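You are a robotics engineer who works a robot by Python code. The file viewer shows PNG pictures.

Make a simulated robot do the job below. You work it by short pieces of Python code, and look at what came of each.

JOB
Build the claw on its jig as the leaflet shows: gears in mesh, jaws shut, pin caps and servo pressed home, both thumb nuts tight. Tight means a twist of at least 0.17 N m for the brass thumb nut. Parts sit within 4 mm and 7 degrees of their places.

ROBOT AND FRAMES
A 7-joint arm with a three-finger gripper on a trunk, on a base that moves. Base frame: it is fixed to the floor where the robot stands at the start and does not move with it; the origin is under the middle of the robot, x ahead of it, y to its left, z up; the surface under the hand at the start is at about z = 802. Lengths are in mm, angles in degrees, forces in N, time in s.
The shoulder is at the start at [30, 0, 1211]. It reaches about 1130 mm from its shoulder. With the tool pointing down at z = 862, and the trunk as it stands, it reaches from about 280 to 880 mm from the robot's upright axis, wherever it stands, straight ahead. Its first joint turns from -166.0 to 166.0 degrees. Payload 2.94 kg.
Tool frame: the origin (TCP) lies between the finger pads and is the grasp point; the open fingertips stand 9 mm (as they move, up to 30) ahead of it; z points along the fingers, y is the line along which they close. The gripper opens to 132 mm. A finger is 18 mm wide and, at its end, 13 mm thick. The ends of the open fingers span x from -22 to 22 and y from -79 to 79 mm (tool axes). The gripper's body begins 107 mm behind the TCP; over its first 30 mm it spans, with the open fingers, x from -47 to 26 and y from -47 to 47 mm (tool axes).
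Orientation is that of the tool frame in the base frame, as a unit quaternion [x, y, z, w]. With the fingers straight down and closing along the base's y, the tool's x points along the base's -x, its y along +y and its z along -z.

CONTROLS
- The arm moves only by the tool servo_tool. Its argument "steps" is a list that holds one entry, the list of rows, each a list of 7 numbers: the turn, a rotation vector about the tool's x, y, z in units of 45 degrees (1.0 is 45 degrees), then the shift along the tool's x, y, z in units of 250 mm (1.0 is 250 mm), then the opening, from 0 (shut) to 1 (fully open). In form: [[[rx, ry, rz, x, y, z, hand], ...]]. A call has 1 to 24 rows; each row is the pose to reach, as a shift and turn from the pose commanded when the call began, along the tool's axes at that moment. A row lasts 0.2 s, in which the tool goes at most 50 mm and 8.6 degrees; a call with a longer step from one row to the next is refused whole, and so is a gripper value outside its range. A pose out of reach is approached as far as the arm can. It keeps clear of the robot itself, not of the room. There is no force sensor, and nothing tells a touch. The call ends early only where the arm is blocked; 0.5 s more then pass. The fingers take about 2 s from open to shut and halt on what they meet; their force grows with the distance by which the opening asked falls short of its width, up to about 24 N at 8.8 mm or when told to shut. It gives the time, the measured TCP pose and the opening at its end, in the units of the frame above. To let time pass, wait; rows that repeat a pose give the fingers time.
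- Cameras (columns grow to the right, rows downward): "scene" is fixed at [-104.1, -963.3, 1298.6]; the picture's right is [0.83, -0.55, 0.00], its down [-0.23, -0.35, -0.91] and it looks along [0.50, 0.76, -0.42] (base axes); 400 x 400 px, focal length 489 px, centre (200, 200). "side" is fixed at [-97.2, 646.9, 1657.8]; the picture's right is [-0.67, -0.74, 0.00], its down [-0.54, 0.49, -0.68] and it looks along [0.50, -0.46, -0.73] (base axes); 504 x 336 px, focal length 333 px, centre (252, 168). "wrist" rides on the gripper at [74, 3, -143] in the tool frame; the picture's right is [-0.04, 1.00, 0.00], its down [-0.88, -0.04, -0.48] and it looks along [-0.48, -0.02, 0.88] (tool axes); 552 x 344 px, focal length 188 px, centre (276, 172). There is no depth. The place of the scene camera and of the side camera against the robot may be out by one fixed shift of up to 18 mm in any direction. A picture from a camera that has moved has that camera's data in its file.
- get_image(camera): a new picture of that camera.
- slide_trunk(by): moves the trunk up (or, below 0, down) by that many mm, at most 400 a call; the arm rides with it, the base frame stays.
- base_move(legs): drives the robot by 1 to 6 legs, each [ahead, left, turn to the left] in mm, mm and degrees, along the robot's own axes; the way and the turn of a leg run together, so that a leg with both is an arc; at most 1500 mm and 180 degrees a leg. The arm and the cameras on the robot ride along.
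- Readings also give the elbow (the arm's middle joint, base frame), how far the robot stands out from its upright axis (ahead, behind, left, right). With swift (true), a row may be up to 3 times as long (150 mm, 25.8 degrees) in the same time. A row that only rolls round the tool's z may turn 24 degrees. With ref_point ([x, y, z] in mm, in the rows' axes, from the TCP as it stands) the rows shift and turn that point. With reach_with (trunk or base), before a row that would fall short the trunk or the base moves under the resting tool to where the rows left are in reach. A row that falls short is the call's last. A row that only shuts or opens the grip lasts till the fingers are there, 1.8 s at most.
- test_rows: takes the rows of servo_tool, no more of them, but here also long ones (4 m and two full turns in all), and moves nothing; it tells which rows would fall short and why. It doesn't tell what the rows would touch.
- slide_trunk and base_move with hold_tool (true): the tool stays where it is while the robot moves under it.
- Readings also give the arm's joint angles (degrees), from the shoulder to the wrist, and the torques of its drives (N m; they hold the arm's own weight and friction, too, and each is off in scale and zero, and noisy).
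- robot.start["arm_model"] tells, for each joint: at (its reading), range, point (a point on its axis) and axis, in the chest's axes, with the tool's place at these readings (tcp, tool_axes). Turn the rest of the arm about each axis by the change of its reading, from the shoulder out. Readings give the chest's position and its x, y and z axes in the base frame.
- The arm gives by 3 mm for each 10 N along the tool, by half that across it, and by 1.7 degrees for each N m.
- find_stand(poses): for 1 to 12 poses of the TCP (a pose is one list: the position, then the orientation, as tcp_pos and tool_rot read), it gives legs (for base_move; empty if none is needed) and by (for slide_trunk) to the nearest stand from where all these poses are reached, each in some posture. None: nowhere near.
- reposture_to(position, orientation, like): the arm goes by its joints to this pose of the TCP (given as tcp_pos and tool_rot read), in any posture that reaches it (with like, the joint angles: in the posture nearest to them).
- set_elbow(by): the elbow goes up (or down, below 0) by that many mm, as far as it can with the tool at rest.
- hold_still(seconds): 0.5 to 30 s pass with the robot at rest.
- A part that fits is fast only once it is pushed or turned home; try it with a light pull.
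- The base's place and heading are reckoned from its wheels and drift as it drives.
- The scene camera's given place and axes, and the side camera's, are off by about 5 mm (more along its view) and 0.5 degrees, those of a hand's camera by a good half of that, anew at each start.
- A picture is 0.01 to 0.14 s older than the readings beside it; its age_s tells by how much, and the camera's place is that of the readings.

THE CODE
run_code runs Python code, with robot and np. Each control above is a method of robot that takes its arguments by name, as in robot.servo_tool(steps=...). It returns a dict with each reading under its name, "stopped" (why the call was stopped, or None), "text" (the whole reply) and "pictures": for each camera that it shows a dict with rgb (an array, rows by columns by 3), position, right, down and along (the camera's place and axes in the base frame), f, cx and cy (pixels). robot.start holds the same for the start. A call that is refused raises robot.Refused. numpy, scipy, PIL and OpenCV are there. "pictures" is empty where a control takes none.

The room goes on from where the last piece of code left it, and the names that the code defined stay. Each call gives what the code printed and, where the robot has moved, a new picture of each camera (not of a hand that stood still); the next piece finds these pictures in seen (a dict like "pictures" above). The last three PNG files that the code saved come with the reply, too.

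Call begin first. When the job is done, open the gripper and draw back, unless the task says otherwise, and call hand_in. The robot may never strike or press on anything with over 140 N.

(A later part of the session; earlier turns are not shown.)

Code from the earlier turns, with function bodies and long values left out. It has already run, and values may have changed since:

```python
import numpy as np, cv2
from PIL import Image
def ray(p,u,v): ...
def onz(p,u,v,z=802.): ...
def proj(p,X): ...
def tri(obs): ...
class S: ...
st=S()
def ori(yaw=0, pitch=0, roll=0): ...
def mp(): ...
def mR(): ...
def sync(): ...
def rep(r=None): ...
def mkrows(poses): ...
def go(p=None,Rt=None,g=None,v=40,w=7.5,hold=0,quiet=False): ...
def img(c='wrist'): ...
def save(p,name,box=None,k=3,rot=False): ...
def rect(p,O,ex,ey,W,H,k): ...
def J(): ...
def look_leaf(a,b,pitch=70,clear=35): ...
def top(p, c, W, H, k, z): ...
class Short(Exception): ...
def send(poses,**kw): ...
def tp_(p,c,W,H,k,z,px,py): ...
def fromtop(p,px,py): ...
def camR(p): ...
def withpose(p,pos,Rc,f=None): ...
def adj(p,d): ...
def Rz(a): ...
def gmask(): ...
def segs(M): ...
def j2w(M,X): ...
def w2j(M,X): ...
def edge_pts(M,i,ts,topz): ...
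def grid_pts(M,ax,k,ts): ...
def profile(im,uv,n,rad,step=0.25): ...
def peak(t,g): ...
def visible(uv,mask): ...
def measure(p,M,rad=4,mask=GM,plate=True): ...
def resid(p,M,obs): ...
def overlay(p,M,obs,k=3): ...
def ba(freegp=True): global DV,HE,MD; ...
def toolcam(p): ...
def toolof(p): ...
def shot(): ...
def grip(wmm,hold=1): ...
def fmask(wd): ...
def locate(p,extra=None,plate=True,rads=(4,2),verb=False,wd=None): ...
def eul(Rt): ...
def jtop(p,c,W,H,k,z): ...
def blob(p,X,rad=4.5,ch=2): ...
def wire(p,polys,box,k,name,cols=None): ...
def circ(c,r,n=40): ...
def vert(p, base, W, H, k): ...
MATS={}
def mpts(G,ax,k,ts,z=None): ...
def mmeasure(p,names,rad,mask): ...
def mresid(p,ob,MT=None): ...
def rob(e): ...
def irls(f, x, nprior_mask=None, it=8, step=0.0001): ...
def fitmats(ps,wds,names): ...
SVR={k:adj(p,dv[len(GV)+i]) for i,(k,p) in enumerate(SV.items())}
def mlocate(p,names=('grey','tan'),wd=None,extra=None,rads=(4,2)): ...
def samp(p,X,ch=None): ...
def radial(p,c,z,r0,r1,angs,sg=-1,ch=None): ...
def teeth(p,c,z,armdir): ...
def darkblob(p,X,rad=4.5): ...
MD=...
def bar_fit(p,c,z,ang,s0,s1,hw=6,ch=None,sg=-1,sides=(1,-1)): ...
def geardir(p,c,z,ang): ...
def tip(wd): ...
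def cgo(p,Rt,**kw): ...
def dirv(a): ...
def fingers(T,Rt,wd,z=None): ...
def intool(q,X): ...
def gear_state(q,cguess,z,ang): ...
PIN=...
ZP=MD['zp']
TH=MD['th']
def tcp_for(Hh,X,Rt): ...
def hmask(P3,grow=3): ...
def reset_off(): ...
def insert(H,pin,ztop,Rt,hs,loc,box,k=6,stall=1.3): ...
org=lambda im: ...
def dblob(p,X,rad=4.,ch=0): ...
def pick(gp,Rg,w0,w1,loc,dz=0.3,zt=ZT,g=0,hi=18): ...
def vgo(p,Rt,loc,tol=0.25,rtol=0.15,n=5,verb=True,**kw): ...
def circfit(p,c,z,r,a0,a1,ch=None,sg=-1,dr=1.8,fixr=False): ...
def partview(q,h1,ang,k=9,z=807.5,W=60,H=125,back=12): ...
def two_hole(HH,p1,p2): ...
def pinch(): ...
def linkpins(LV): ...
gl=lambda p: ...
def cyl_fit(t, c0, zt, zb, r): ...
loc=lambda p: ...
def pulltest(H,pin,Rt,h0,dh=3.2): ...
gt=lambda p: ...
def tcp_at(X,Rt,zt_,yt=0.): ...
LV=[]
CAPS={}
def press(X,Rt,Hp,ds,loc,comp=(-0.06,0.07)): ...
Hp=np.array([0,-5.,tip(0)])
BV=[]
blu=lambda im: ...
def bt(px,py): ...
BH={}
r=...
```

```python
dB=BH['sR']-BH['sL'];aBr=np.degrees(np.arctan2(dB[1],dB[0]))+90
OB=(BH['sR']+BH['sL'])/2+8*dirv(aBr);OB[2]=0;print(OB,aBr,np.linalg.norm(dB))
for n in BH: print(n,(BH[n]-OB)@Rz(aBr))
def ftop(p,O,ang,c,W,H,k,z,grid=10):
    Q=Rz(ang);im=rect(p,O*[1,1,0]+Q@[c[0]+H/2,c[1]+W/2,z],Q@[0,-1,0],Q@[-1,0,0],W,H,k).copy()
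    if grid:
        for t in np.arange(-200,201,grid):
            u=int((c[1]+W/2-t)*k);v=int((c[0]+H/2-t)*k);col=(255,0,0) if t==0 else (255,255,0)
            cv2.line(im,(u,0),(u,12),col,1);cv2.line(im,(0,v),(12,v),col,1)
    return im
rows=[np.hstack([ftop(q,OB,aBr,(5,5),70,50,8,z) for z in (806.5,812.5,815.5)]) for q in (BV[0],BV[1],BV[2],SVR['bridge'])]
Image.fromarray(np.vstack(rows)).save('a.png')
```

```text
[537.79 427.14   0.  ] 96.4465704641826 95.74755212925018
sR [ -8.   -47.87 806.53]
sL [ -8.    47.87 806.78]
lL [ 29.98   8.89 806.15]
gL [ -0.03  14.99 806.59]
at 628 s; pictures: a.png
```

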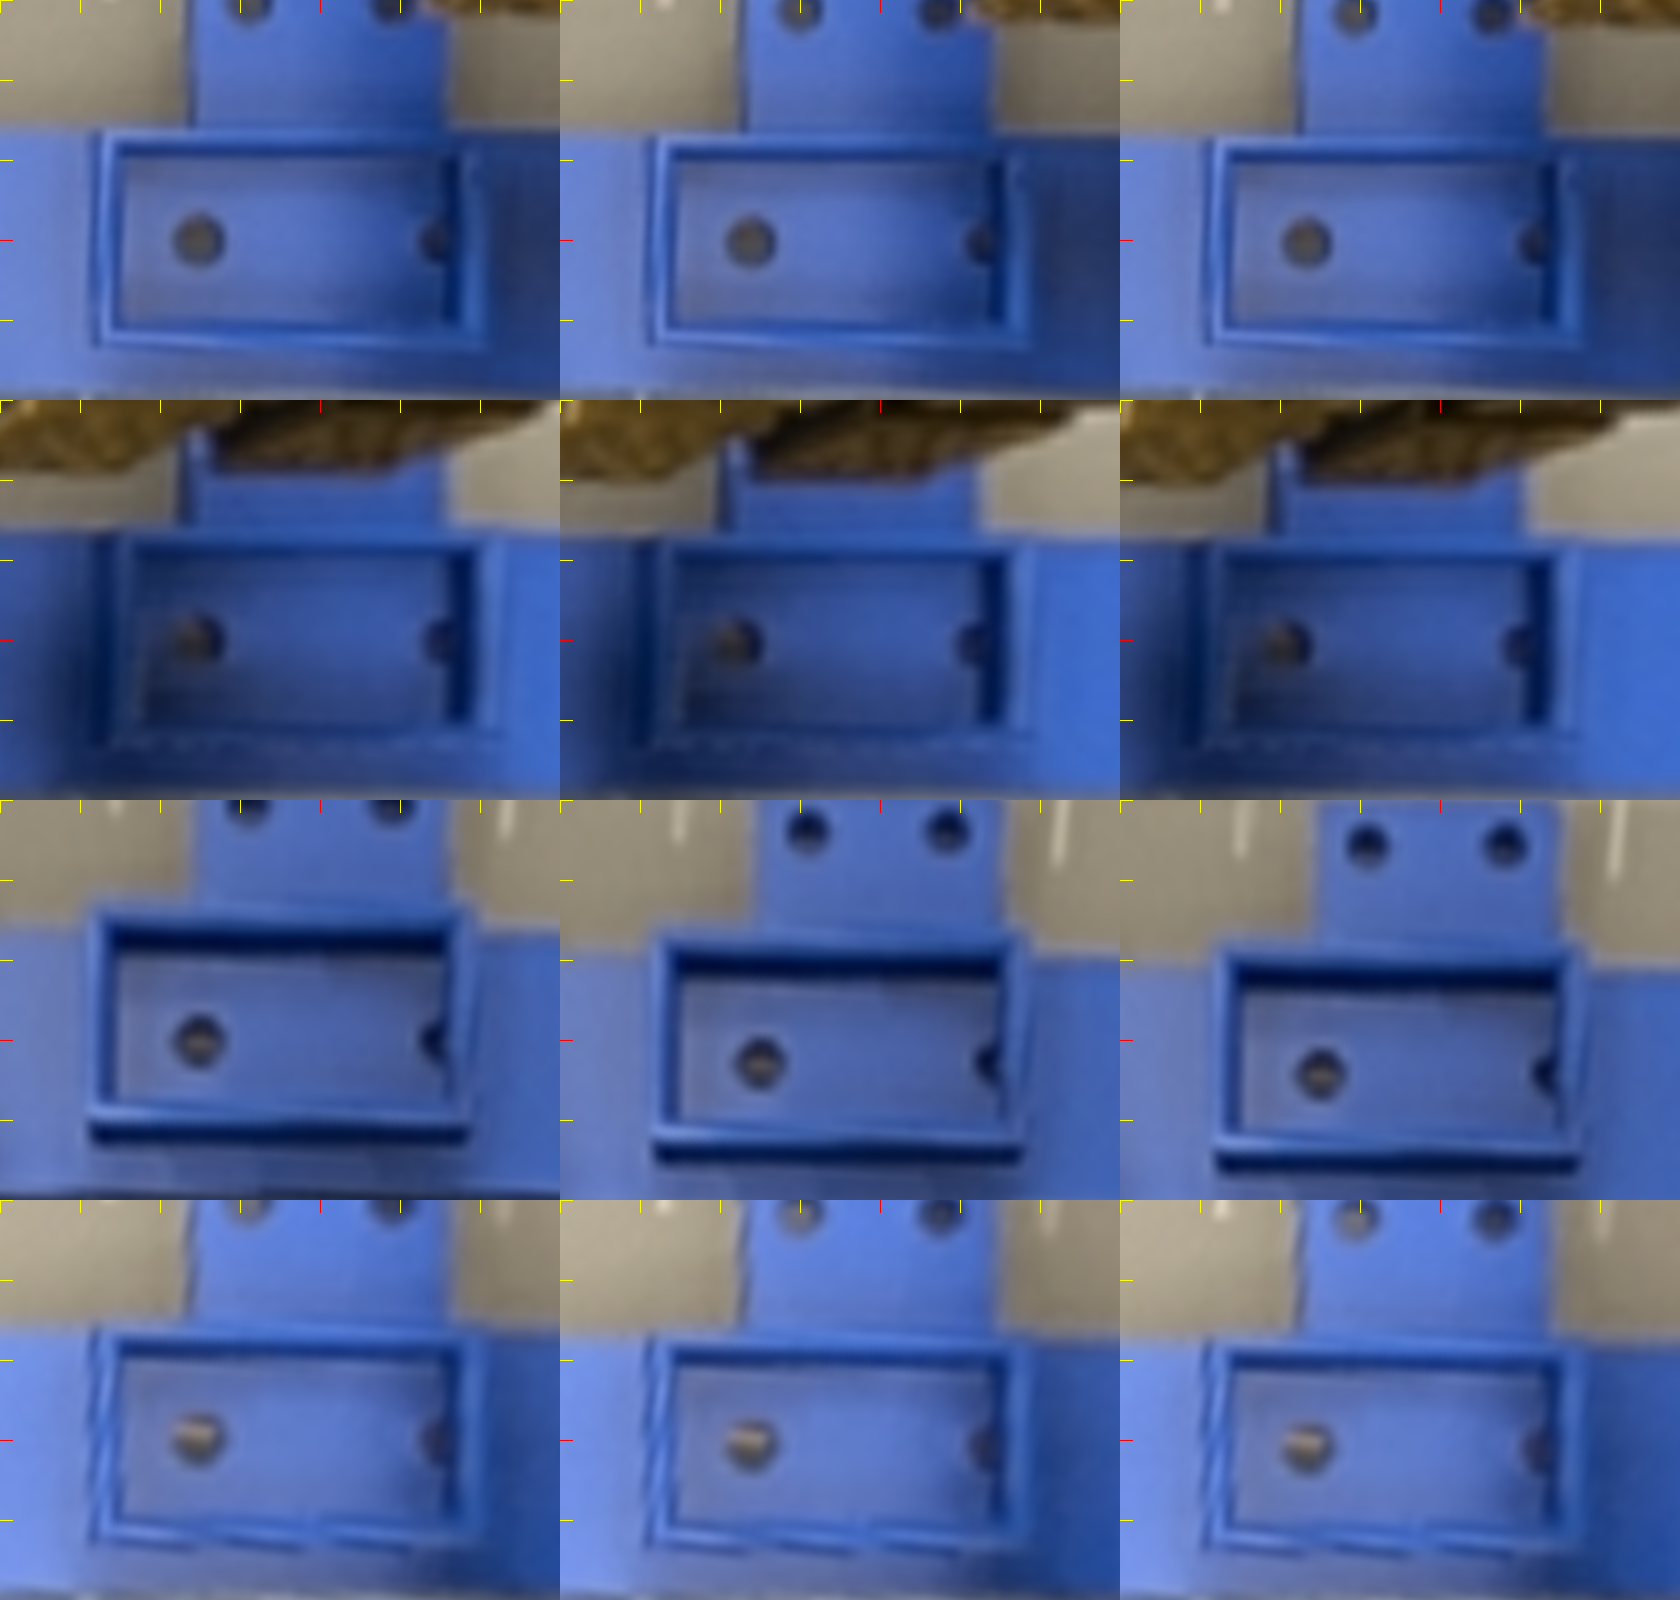

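```python
reset_off(); Rg=ori(aBr-90); gp_=OB+3.5*dirv(aBr+90)
go((540,380,900),ori(50)); go((gp_[0],gp_[1],885),Rg)
q0,q=pick(gp_,Rg,38,34,gt,hi=22,dz=1.0,zt=806.5)
def bholes(q,guess,z=None):
    out={}
    for n,X in guess.items():
        c,r,e=circfit(q,X,X[2] if z is None else z,2.75,0,360,ch=2,sg=1,dr=1.5,fixr=True); out[n]=c; print(n,intool(q,c),round(e,2))
    return out
cs=bholes(q,{k:BH[k] for k in('sL','sR','gL')},806.6); HB={k:intool(q,c) for k,c in cs.items()}
box=(226,85,326,215)
b=wire(q,[circ(c,2.7) for c in cs.values()],box,7,None)
go(st.p+[0,0,15],v=10,hold=1)
q=gt(shot()); cs=bholes(q,{k:q['T']+q['Rt'].apply(h) for k,h in HB.items()})
Image.fromarray(np.hstack([b,wire(q,[],box,7,None)])).save('a.png')
```

```text
t 629.9 tcp [540.1, 382.0, 900.3] err [0.1 2.  0.3] rot err [-0.2 -0.1 -0. ] w 69.9 stopped None
t 631.7 tcp [534.1, 428.3, 884.4] err [-0.2  1.6 -0.6] rot err [-0.2 -0.1 -0. ] w 69.9 stopped None
t 633.0 tcp [534.6, 428.3, 884.5] err [ 0.3  1.6 -0.5] rot err [-0.2 -0.1 -0. ] w 37.5 stopped None
  vis [533.42 427.33 860.49] e [ 0.89 -0.59 -0.5 ] er [ 0.09  0.09 -0.08] med 0.05 439
  vis [535.06 427.07 860.32] e [-0.75 -0.33 -0.33] er [ 0.06  0.06 -0.06] med 0.04 426
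  vis [534.99 427.14 860.21] e [-0.68 -0.4  -0.22] er [ 0.07  0.06 -0.06] med 0.04 426
t 636.2 tcp [534.1, 426.5, 859.7] err [-0.5  0.4  0.3] rot err [-0.1  0.1  0.1] w 33.6 stopped None
  vis [534.24 426.57 846.53] e [0.07 0.17 0.3 ] er [ 0.23 -0.08 -0.06] med 0.04 409
  vis [534.67 426.29 838.99] e [-0.36  0.45 -0.17] er [ 0.2  -0.03 -0.07] med 0.04 403
t 639.3 tcp [535.2, 427.1, 837.6] err [ 1.   1.3 -0.5] rot err [-0.1  0.1  0.1] w 26.9 stopped None
[534.13 426.87 837.97] [-0.24  0.12  6.52]
sL [44.29 -8.06 31.5 ] 0.09
sR [-51.42  -8.12  31.3 ] 0.2
gL [11.79 -0.16 31.4 ] 0.31
t 640.7 tcp [534.7, 426.8, 853.3] err [0.5 1.  0.2] rot err [-0.1  0.1  0.1] w 26.9 stopped None
sL [44.34 -8.01 31.5 ] 0.1
sR [-51.36  -8.21  31.3 ] 0.14
gL [11.82 -0.05 31.4 ] 0.11
at 641 s; pictures: scene, wrist, side, a.png
```

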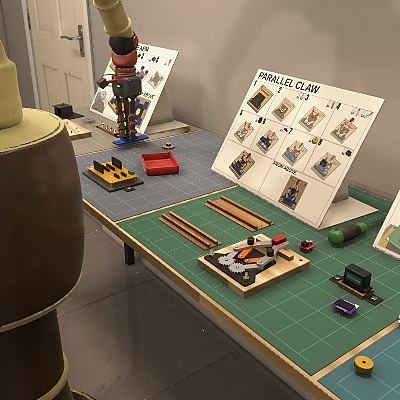

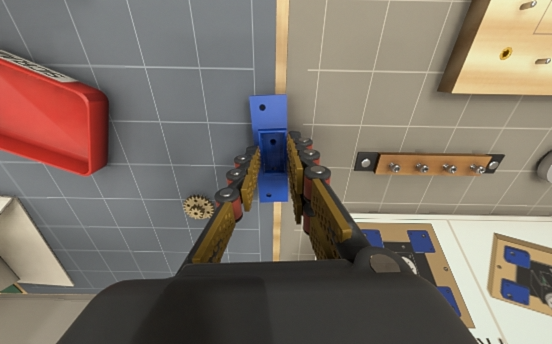

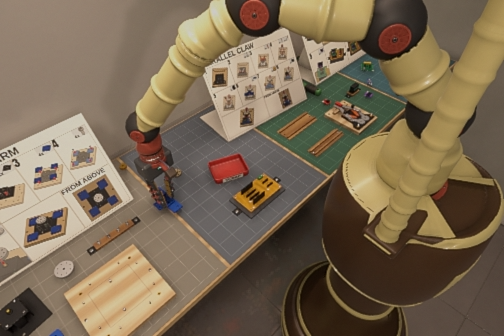

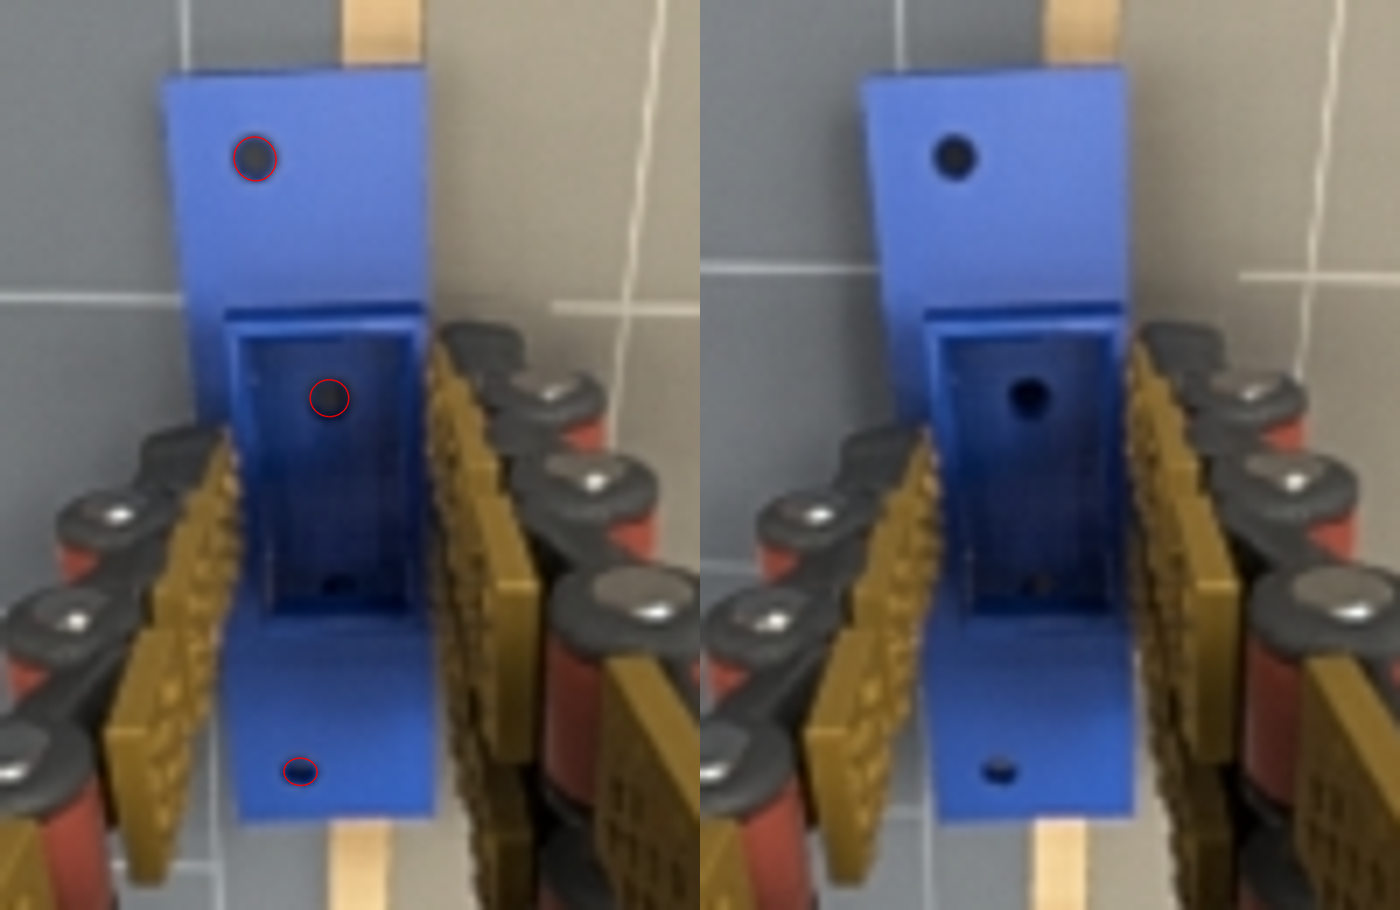

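```python
go(st.p+[0,0,80]); reset_off()
go((540,100,950),ori(-30)); go((470,-200,950),ori(-70)); go((365,-350,920),ori(-87)); print(J())
PIN['SL']=j2w(MD,[-7.25,48,0]);PIN['SR']=j2w(MD,[-7.25,-48,0])
HH=[np.array([-51.55,-8.15,31.4]),np.array([44.35,-8.04,31.4])]
H,pin,Rt=two_hole(HH,PIN['SR'],PIN['SL']);print(eul(Rt))
HM=hmask([[(x,y,z) for x in(-63,56) for y in(-20,15) for z in(31,37)],[(x,y,z) for x in(-21,14) for y in(10,38) for z in(31,37)]])
loc=lambda p:locate(p,HM)
ZB=ZP+11.5
q=vgo(tcp_for(H,pin+[0,0,ZB+26],Rt),Rt,loc,tol=0.6,n=3)
q=vgo(tcp_for(H,pin+[0,0,ZB+14],Rt),Rt,loc,tol=0.3,n=6)
cs=bholes(q,{k:q['T']+q['Rt'].apply(h) for k,h in zip(('sR','sL'),HH)})
wire(q,[circ(PIN[k]+[0,0,ZP+17],2) for k in('SL','SR')],(206,70,346,215),7,'a.png');
```

```text
t 641.6 tcp [533.4, 425.7, 934.0] err [-0.8 -0.1  0.9] rot err [-0.1  0.2  0.1] w 26.9 stopped None
t 643.9 tcp [540.5, 101.1, 951.6] err [0.5 1.1 1.6] rot err [-0.2  0.1  0.2] w 26.4 stopped None
t 646.7 tcp [469.7, -199.7, 950.2] err [-0.3  0.3  0.2] rot err [0.3 0.4 0.1] w 26.4 stopped None
t 648.2 tcp [365.7, -351.2, 919.4] err [ 0.7 -1.2 -0.6] rot err [0.2 0.1 0.3] w 26.4 stopped None
[46.4, 14.3, 41.4, 98.2, 0.3, 26.1, 40.0]
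[  0.     0.   -86.86]
  vis [ 351.72 -349.55  890.45] e [-0.5  -0.35 -0.41] er [-0.25 -0.19 -0.12] med 0.08 277
  vis [ 351.53 -349.09  879.15] e [-0.31 -0.82 -1.11] er [-0.21 -0.14 -0.13] med 0.07 274
  vis [ 351.4  -350.52  877.94] e [-0.18  0.62  0.1 ] er [-0.28 -0.18 -0.12] med 0.07 272
  vis [ 351.48 -350.47  878.05] e [-0.26  0.57 -0.01] er [-0.27 -0.19 -0.13] med 0.07 271
  vis [ 351.24 -349.36  878.11] e [-0.02 -0.55 -0.07] er [-0.25 -0.14 -0.12] med 0.07 279
  vis [ 351.24 -349.4   878.09] e [-0.02 -0.5  -0.05] er [-0.25 -0.13 -0.11] med 0.07 279
  vis [ 351.25 -349.4   878.09] e [-0.03 -0.51 -0.05] er [-0.25 -0.14 -0.11] med 0.07 278
sR [-51.41  -8.2   31.4 ] 0.17
sL [44.46 -8.13 31.4 ] 0.27
at 654 s; pictures: scene, wrist, side, a.png
```

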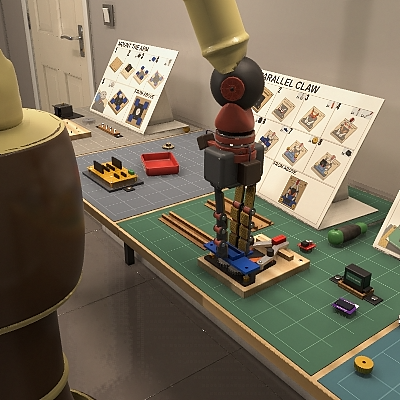

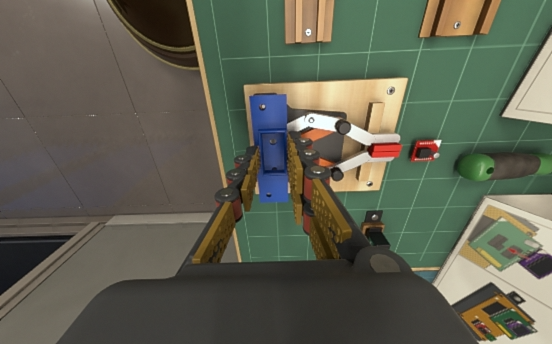

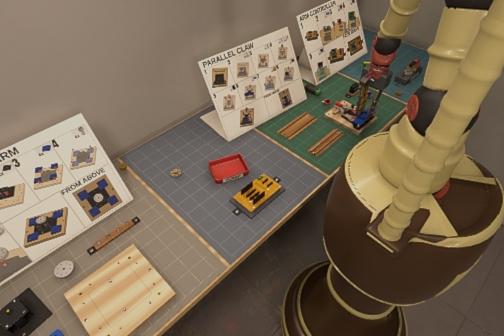

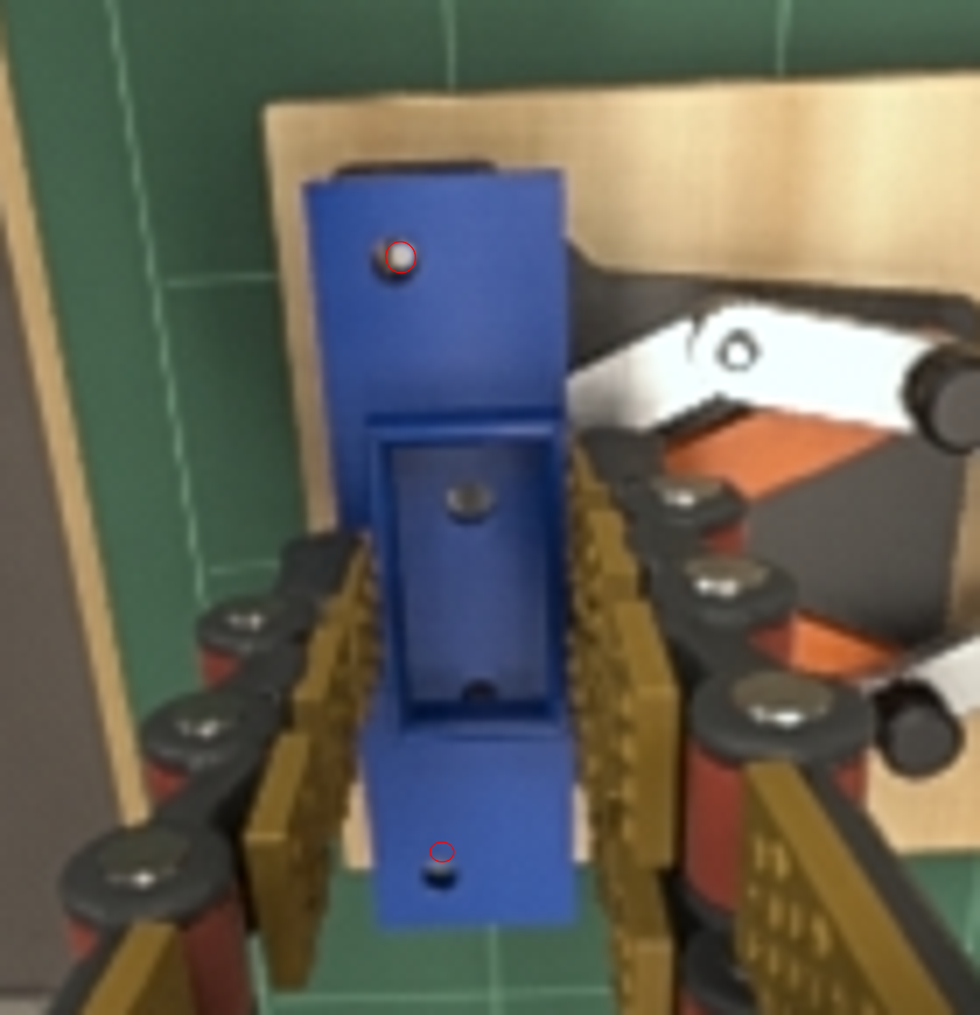

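```python
st.off[1]+=0.3
q=vgo(tcp_for(H,pin+[0,0,ZB+12.3],Rt),Rt,loc,tol=0.4,n=3)
q,ok=insert(H,pin,ZB,Rt,(10,8,5,2.5,0.5,-1),loc,(246,90,296,210),k=5,stall=1.3)
```

```text
vis [ 350.46 -349.17  876.18] e [ 0.76 -0.73  0.16] er [-0.26 -0.15 -0.11] med 0.07 277
  vis [ 351.61 -350.41  876.37] e [-0.39  0.51 -0.03] er [-0.27 -0.19 -0.13] med 0.07 281
  vis [ 351.56 -350.33  876.42] e [-0.34  0.42 -0.08] er [-0.25 -0.18 -0.13] med 0.06 282
10 hole-pin [-0.08  0.84 10.16] eul [ -0.15   0.28 -86.73] [-24.24, -19.27, -6.01] 26.4 med 0.07
8 hole-pin [0.05 0.24 7.71] eul [ -0.16   0.29 -86.73] [-24.22, -18.48, -5.81] 26.4 med 0.07
5 hole-pin [-0.44  0.31  5.05] eul [ -0.14   0.26 -86.75] [-24.67, -19.12, -5.15] 26.4 med 0.08
2.5 hole-pin [-0.4  -0.03  2.89] eul [ -0.14   0.27 -86.73] [-24.11, -19.01, -5.54] 26.4 med 0.07
0.5 hole-pin [-0.29  0.3   0.5 ] eul [ -0.17   0.24 -86.74] [-24.36, -18.69, -5.43] 26.4 med 0.08
-1 hole-pin [-0.28 -0.11  0.37] eul [ -0.24   0.13 -86.73] [-22.09, -17.97, -5.0] 26.4 med 0.07
stall
at 661 s; pictures: scene, wrist, side, a.png
```

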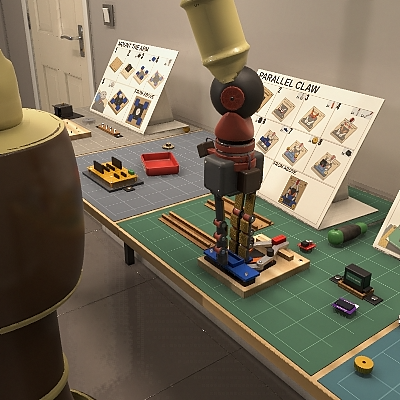

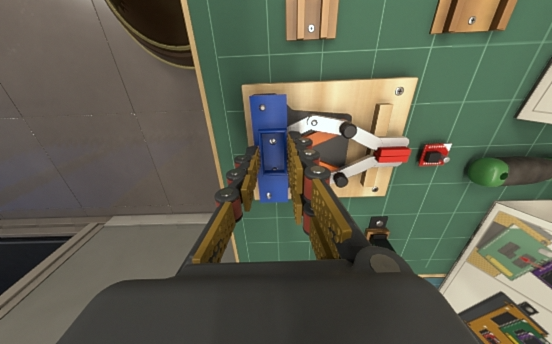

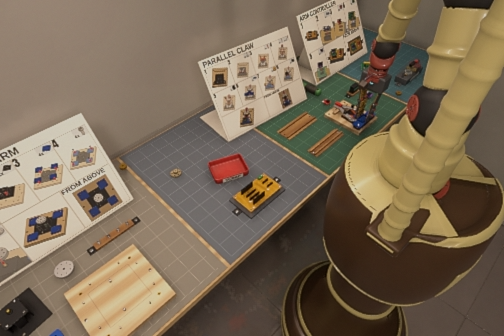

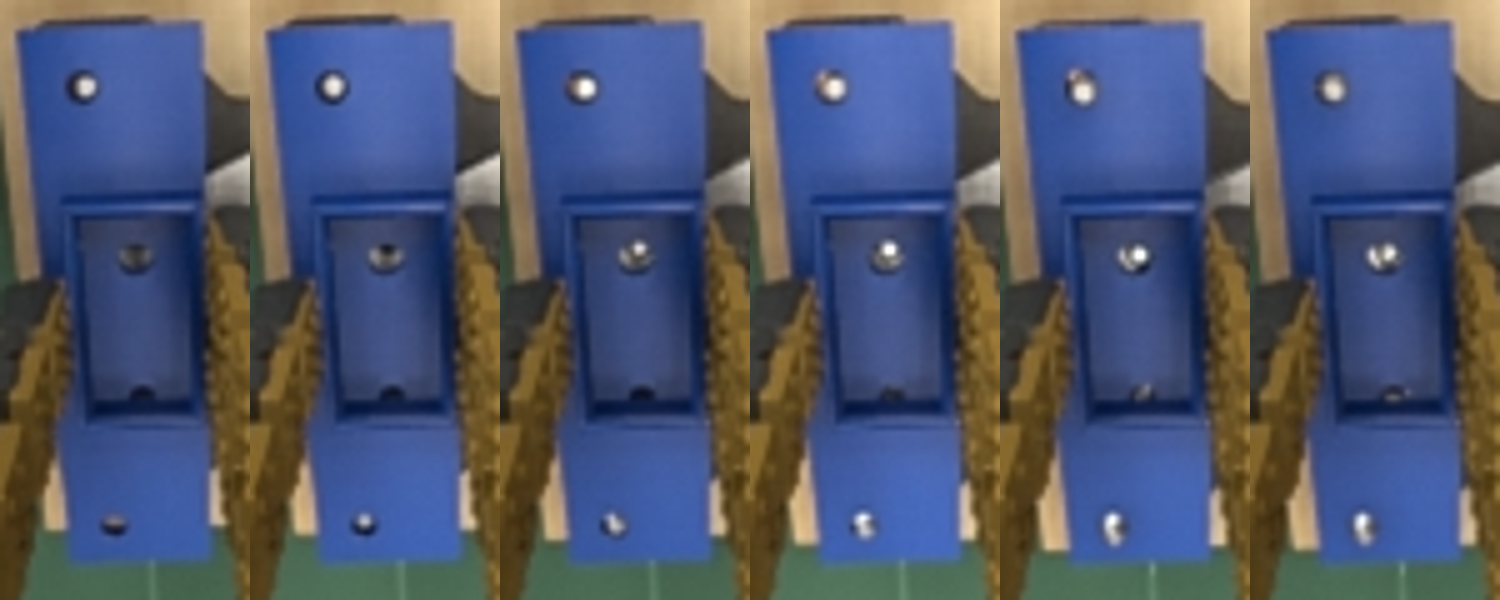

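```python
cgo(tcp_for(H,pin+[0,0,ZB+0.5],Rt),Rt,v=2)
grip(34,3); go(st.p+[0,0,28],v=5); reset_off(); grip(80)
ZB=833.1
loc=lambda p:locate(p)
LV=[]
for pos,yaw in [((0,-30),-90),((75,0),0),((20,0),0)]:
    go(j2w(MD,[*pos,890]),ori(TH+yaw),hold=1,quiet=True); LV.append(locate(shot())); print(LV[-1]['med'],LV[-1]['n'])
Image.fromarray(np.hstack([jtop(q,(25,0),130,110,4.2,ZB) for q in LV])).save('a.png')
go((400,-500,930)); go((420,-640,885),hold=1); N1=shot(); print(J())
go((500,-520,920),hold=1); S1=shot()
save(N1,'b.png',rot=True); save(S1,'c.png',rot=True)
```

```text
t 663.5 tcp [351.0, -349.4, 863.8] err [0.2 1.1 0.1] rot err [0.2 0.1 0.1] w 33.5 stopped None
t 665.2 tcp [352.3, -350.1, 893.2] err [1.5 0.4 1.5] rot err [0.2 0.1 0.1] w 33.5 stopped None
t 666.7 tcp [352.2, -349.8, 893.2] err [1.4 0.7 1.5] rot err [ 0.2 -0.1  0.1] w 80.2 stopped None
0.07652707906060821 468
0.07866413729988807 537
0.07059929285949207 408
t 674.5 tcp [400.4, -497.6, 930.8] err [0.4 2.4 0.8] rot err [ 0.  -0.1  0.1] w 80.2 stopped None
t 676.1 tcp [420.6, -639.3, 885.3] err [0.6 0.7 0.3] rot err [-0.1 -0.1  0. ] w 80.2 stopped None
[58.7, 51.2, 23.6, 55.5, 0.1, 49.3, -61.9]
t 677.7 tcp [501.2, -520.8, 920.0] err [ 1.2 -0.8  0. ] rot err [-0.1 -0.1  0. ] w 80.2 stopped None
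at 678 s; pictures: scene, wrist, side, a.png, b.png, c.png
```

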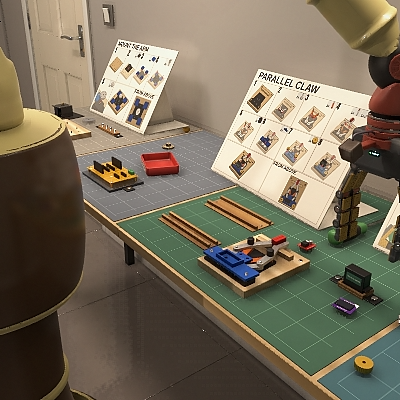

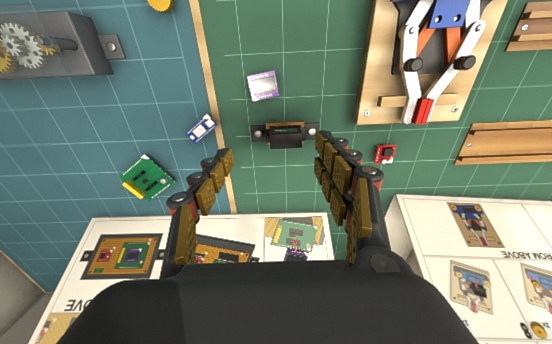

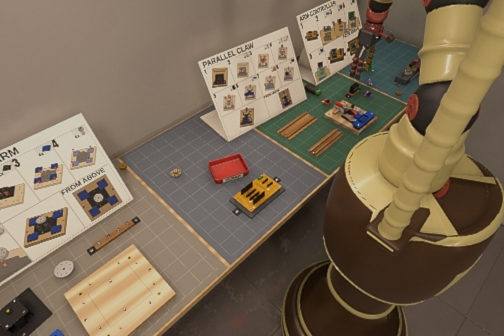

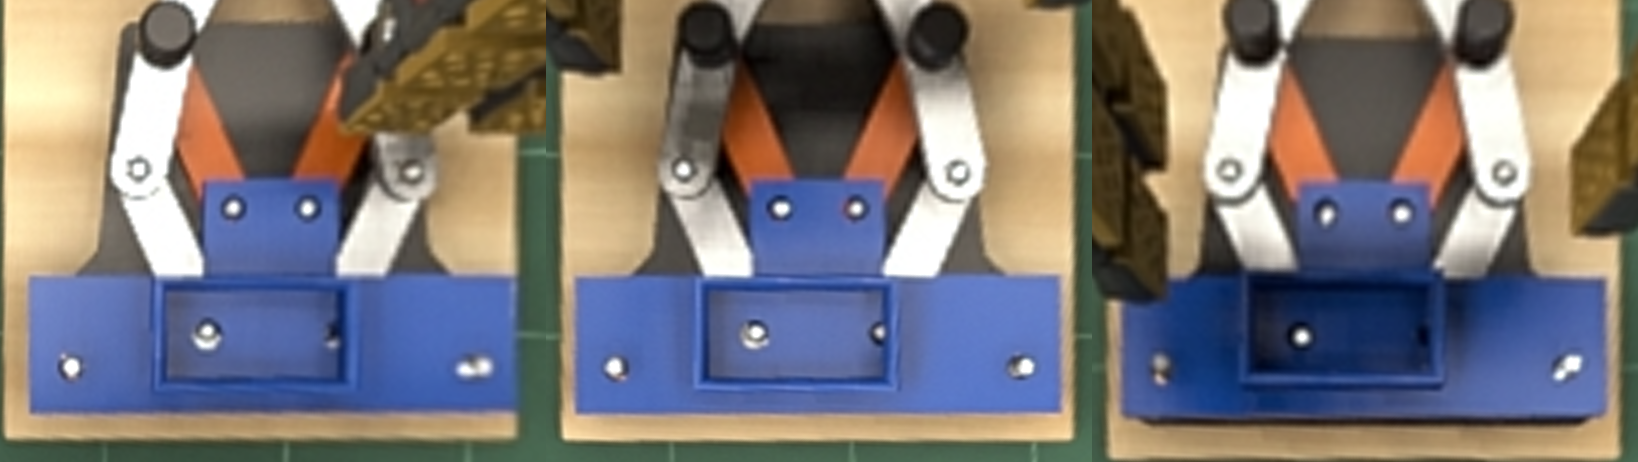

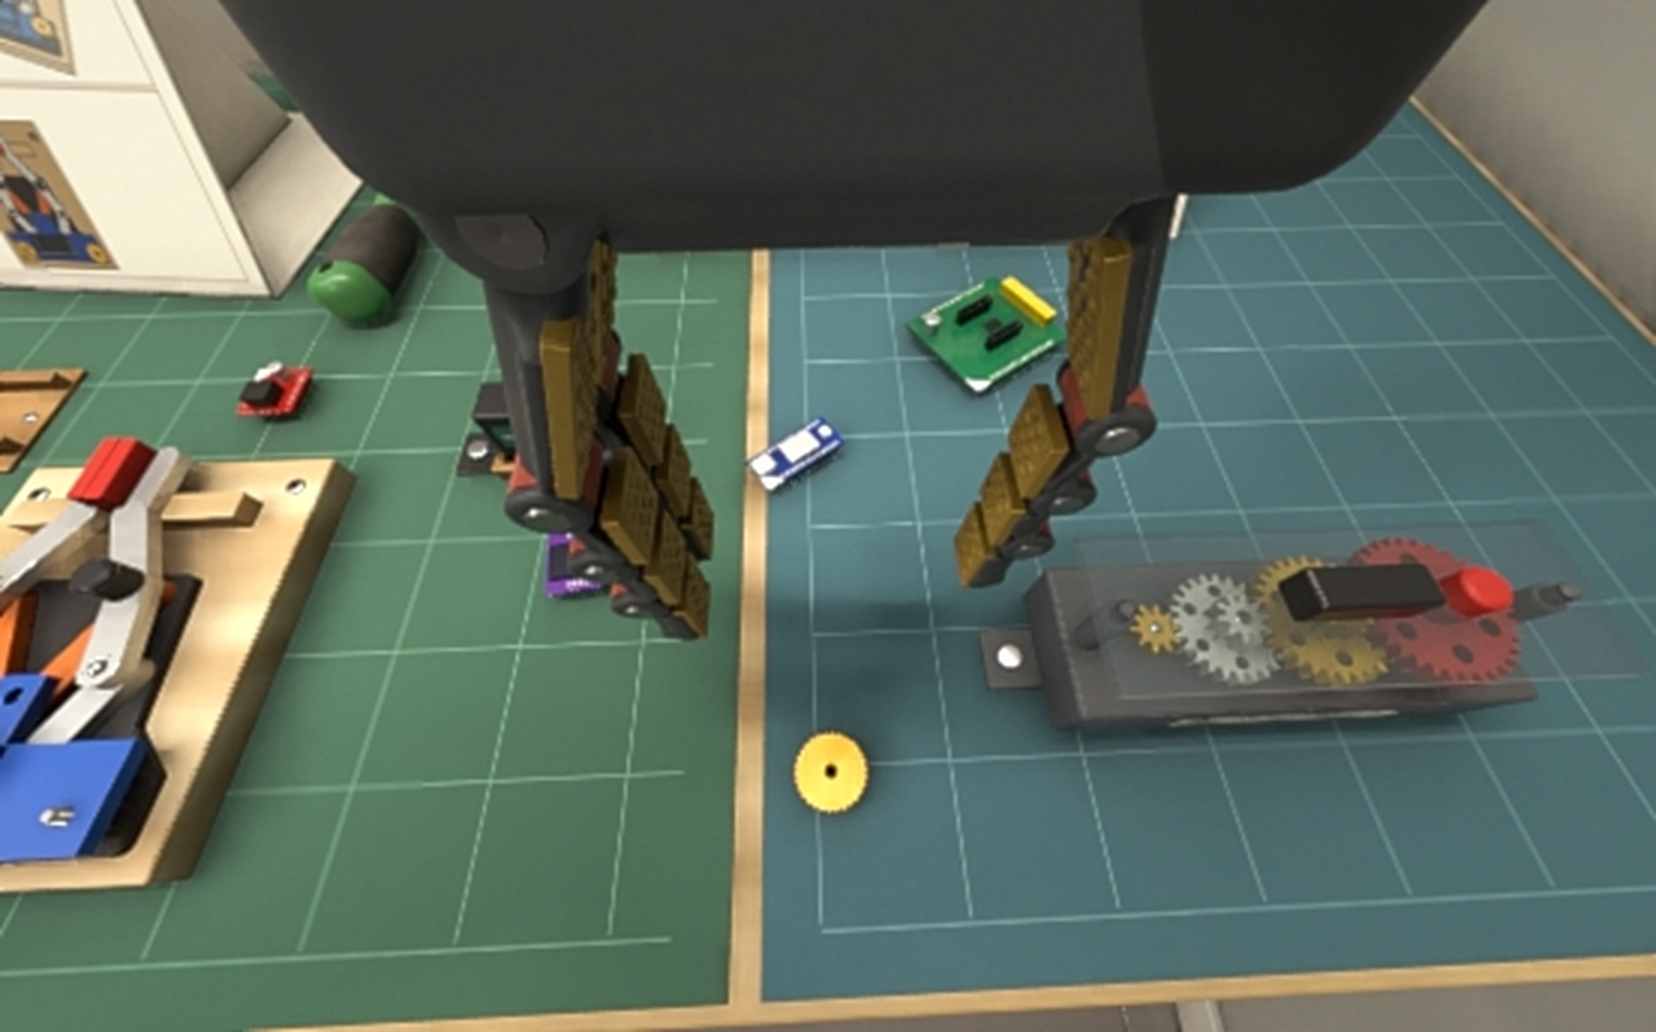

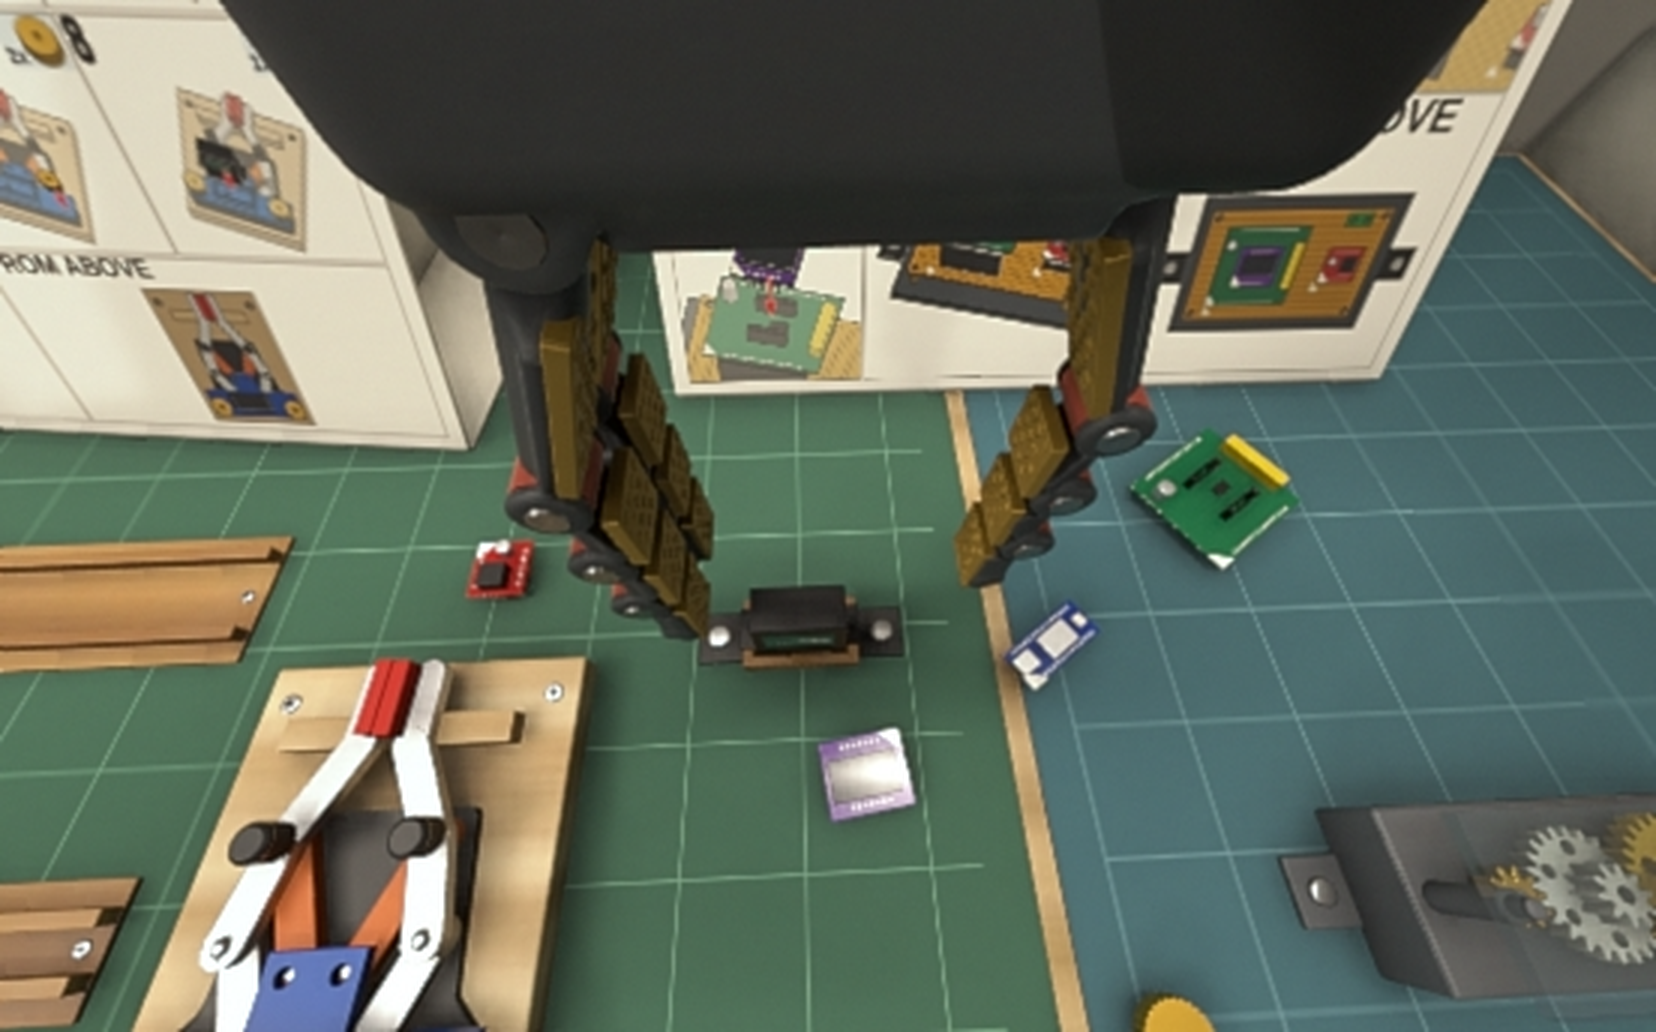

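```python
NV=[N1]
for pos,yaw in [((400,-600,900),3),((362,-640,880),3),((362,-640,880),90),((362,-600,880),-87)]:
    go(pos,ori(yaw),hold=1,quiet=True); NV.append(shot())
q=locate(N1,wd=80); o=onz(q,552-814/3,344-633/3,801.3); print(o)
MATS['teal']=dict(o=o[:2],th=3.05,px=50.,py=50.,ki=(-2,5),kj=(-5,0),z=801.3)
_g=dict(MATS['green'])
NR=[mlocate(p,['green'],wd=80) for p in NV]; print([(round(p['med'],2),p['n']) for p in NR])
obs=[mmeasure(p,['teal'],4,fmask(80)) for p in NR]
def f(x):
    MT={'teal':dict(MATS['teal'],o=x[:2],z=x[2])}; return np.concatenate([mresid(p,ob,MT)/.3 for p,ob in zip(NR,obs) if ob]),np.array([(x[2]-801.3)/.05])
x=irls(f,np.r_[o[:2],801.3]);MATS['teal'].update(o=x[:2],z=x[2]);print(x)
gn=lambda p:mlocate(p,['green','teal'])
NR=[mlocate(p,['green','teal'],wd=80) for p in NV]; print([(round(p['med'],2),p['n']) for p in NR])
X=onz(NR[0],552-830/3,344-771/3,811)
for it in range(2):
    X,e=tri([(p,*dblob(p,X,3.5)) for p in NR]);print(X,e)
NUT1=X
print([circfit(p,X,X[2],12,0,360,ch=org,dr=2)[1:] for p in NR])
Image.fromarray(np.hstack([top(p,X,40,40,8,X[2]) for p in NR])).save('a.png')
```

```text
[ 415.52 -630.65  801.3 ]
[(np.float64(0.04), 192), (np.float64(0.09), 187), (np.float64(0.04), 130), (np.float64(0.08), 136), (np.float64(0.07), 205)]
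[ 415.13 -630.57  801.15]
[(np.float64(0.05), 481), (np.float64(0.06), 397), (np.float64(0.06), 350), (np.float64(0.08), 385), (np.float64(0.07), 343)]
[ 362.53 -638.54  814.96] [array([-0.1, -0.1]), array([-0.1, -0.1]), array([0.1, 0.3]), array([ 0.1, -0.1]), array([ 0. , -0.1])]
[ 362.53 -638.54  814.96] [array([-0.1, -0.1]), array([-0.1, -0.1]), array([0.1, 0.3]), array([ 0.1, -0.1]), array([ 0. , -0.1])]
[(np.float64(12.678184034966002), np.float64(0.08682415233746944)), (np.float64(12.56625906615879), np.float64(0.11915114846706418)), (np.float64(12.586129181078032), np.float64(0.1663256452458879)), (np.float64(12.59964791240404), np.float64(0.12658854623240795)), (np.float64(12.645592717960781), np.float64(0.1723737439968263))]
at 689 s; pictures: scene, wrist, side, a.png
```

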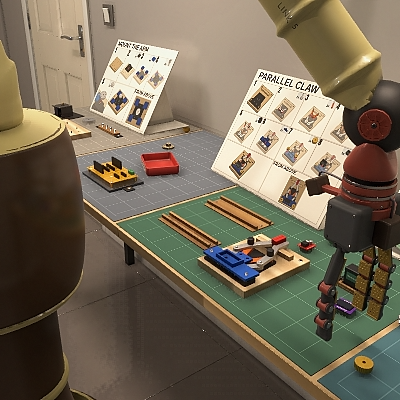

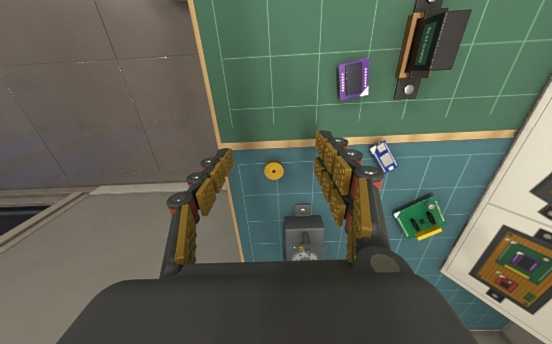

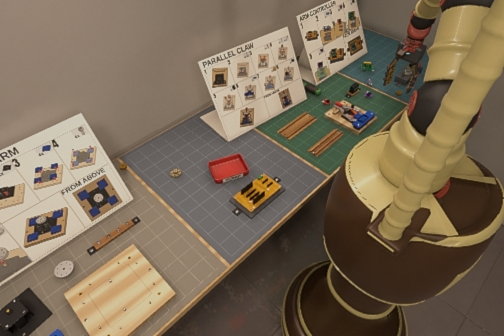

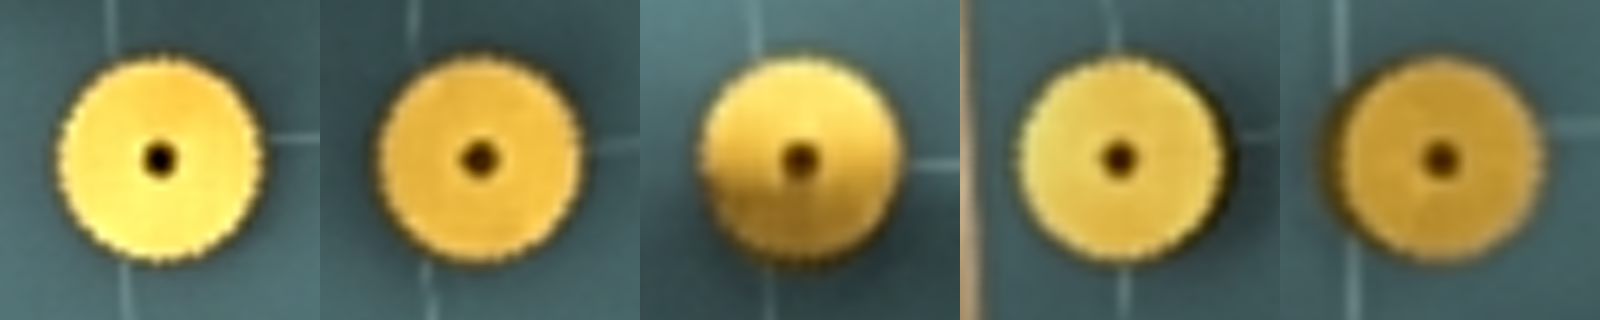

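```python
reset_off(); Rg=ori(3); gp_=NUT1-Rg.apply([0,0.2,0])
go((gp_[0],gp_[1],880),Rg)
q0,q=pick(gp_,Rg,38,33,gn,hi=22,dz=-6.3,zt=NUT1[2])
def nut_in_hand(q,X):
    uv=dblob(q,X,3.5);c=onz(q,*uv,X[2]);c2,r,e=circfit(q,X,X[2],12.6,eul(q['Rt'])[2]-50,eul(q['Rt'])[2]+51,ch=org,dr=2,fixr=True)
    print('uv',uv,'hole',intool(q,c),'far rim',intool(q,c2),round(e,2)); return intool(q,c)
H=nut_in_hand(q,NUT1)
box=(246,125,306,190);b=wire(q,[circ(q['T']+q['Rt'].apply(H),12.6)],box,9,None)
go(st.p+[0,0,15],v=10,hold=1)
q=gn(shot()); nut_in_hand(q,q['T']+q['Rt'].apply(H))
Image.fromarray(np.hstack([b,wire(q,[],box,9,None)])).save('a.png')
```

```text
t 691.7 tcp [362.5, -638.2, 881.1] err [-0.   0.5  1.1] rot err [ 0.2  0.1 -0. ] w 80.2 stopped None
t 692.8 tcp [362.8, -638.2, 881.0] err [0.3 0.5 1. ] rot err [ 0.5  0.1 -0.1] w 38.1 stopped None
  vis [ 363.   -638.41  869.51] e [-0.46 -0.33 -1.05] er [-0.38 -0.16  0.09] med 0.06 342
  vis [ 363.06 -638.82  868.54] e [-0.52  0.08 -0.09] er [-0.38 -0.14  0.09] med 0.06 342
t 695.5 tcp [361.9, -637.9, 867.2] err [-0.3  1.1 -0.4] rot err [-0.1 -0.  -0.1] w 32.8 stopped None
  vis [ 362.82 -638.42  848.13] e [-0.28 -0.32 -0.19] er [0.   0.05 0.11] med 0.05 327
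  vis [ 363.08 -638.76  839.27] e [-0.53  0.01  0.67] er [-0.05  0.01  0.1 ] med 0.05 326
  vis [ 363.   -638.78  839.33] e [-0.46  0.03  0.61] er [-0.04  0.02  0.11] med 0.05 323
t 699.3 tcp [360.8, -637.6, 840.3] err [-0.9  1.4  0.7] rot err [-0.   0.1 -0.1] w 24.0 stopped None
[ 362.25 -638.7   840.38] [0.12 0.03 2.9 ]
uv [273.74 155.89] hole [-0.59  0.03 25.42] far rim [-0.25  0.32 25.42] 0.1
t 700.1 tcp [362.1, -636.7, 855.1] err [0.4 2.3 0.5] rot err [-0.   0.1 -0.1] w 24.0 stopped None
uv [274.29 156.1 ] hole [-0.84  0.56 25.42] far rim [-0.04  0.18 25.42] 0.18
at 700 s; pictures: scene, wrist, side, a.png
```

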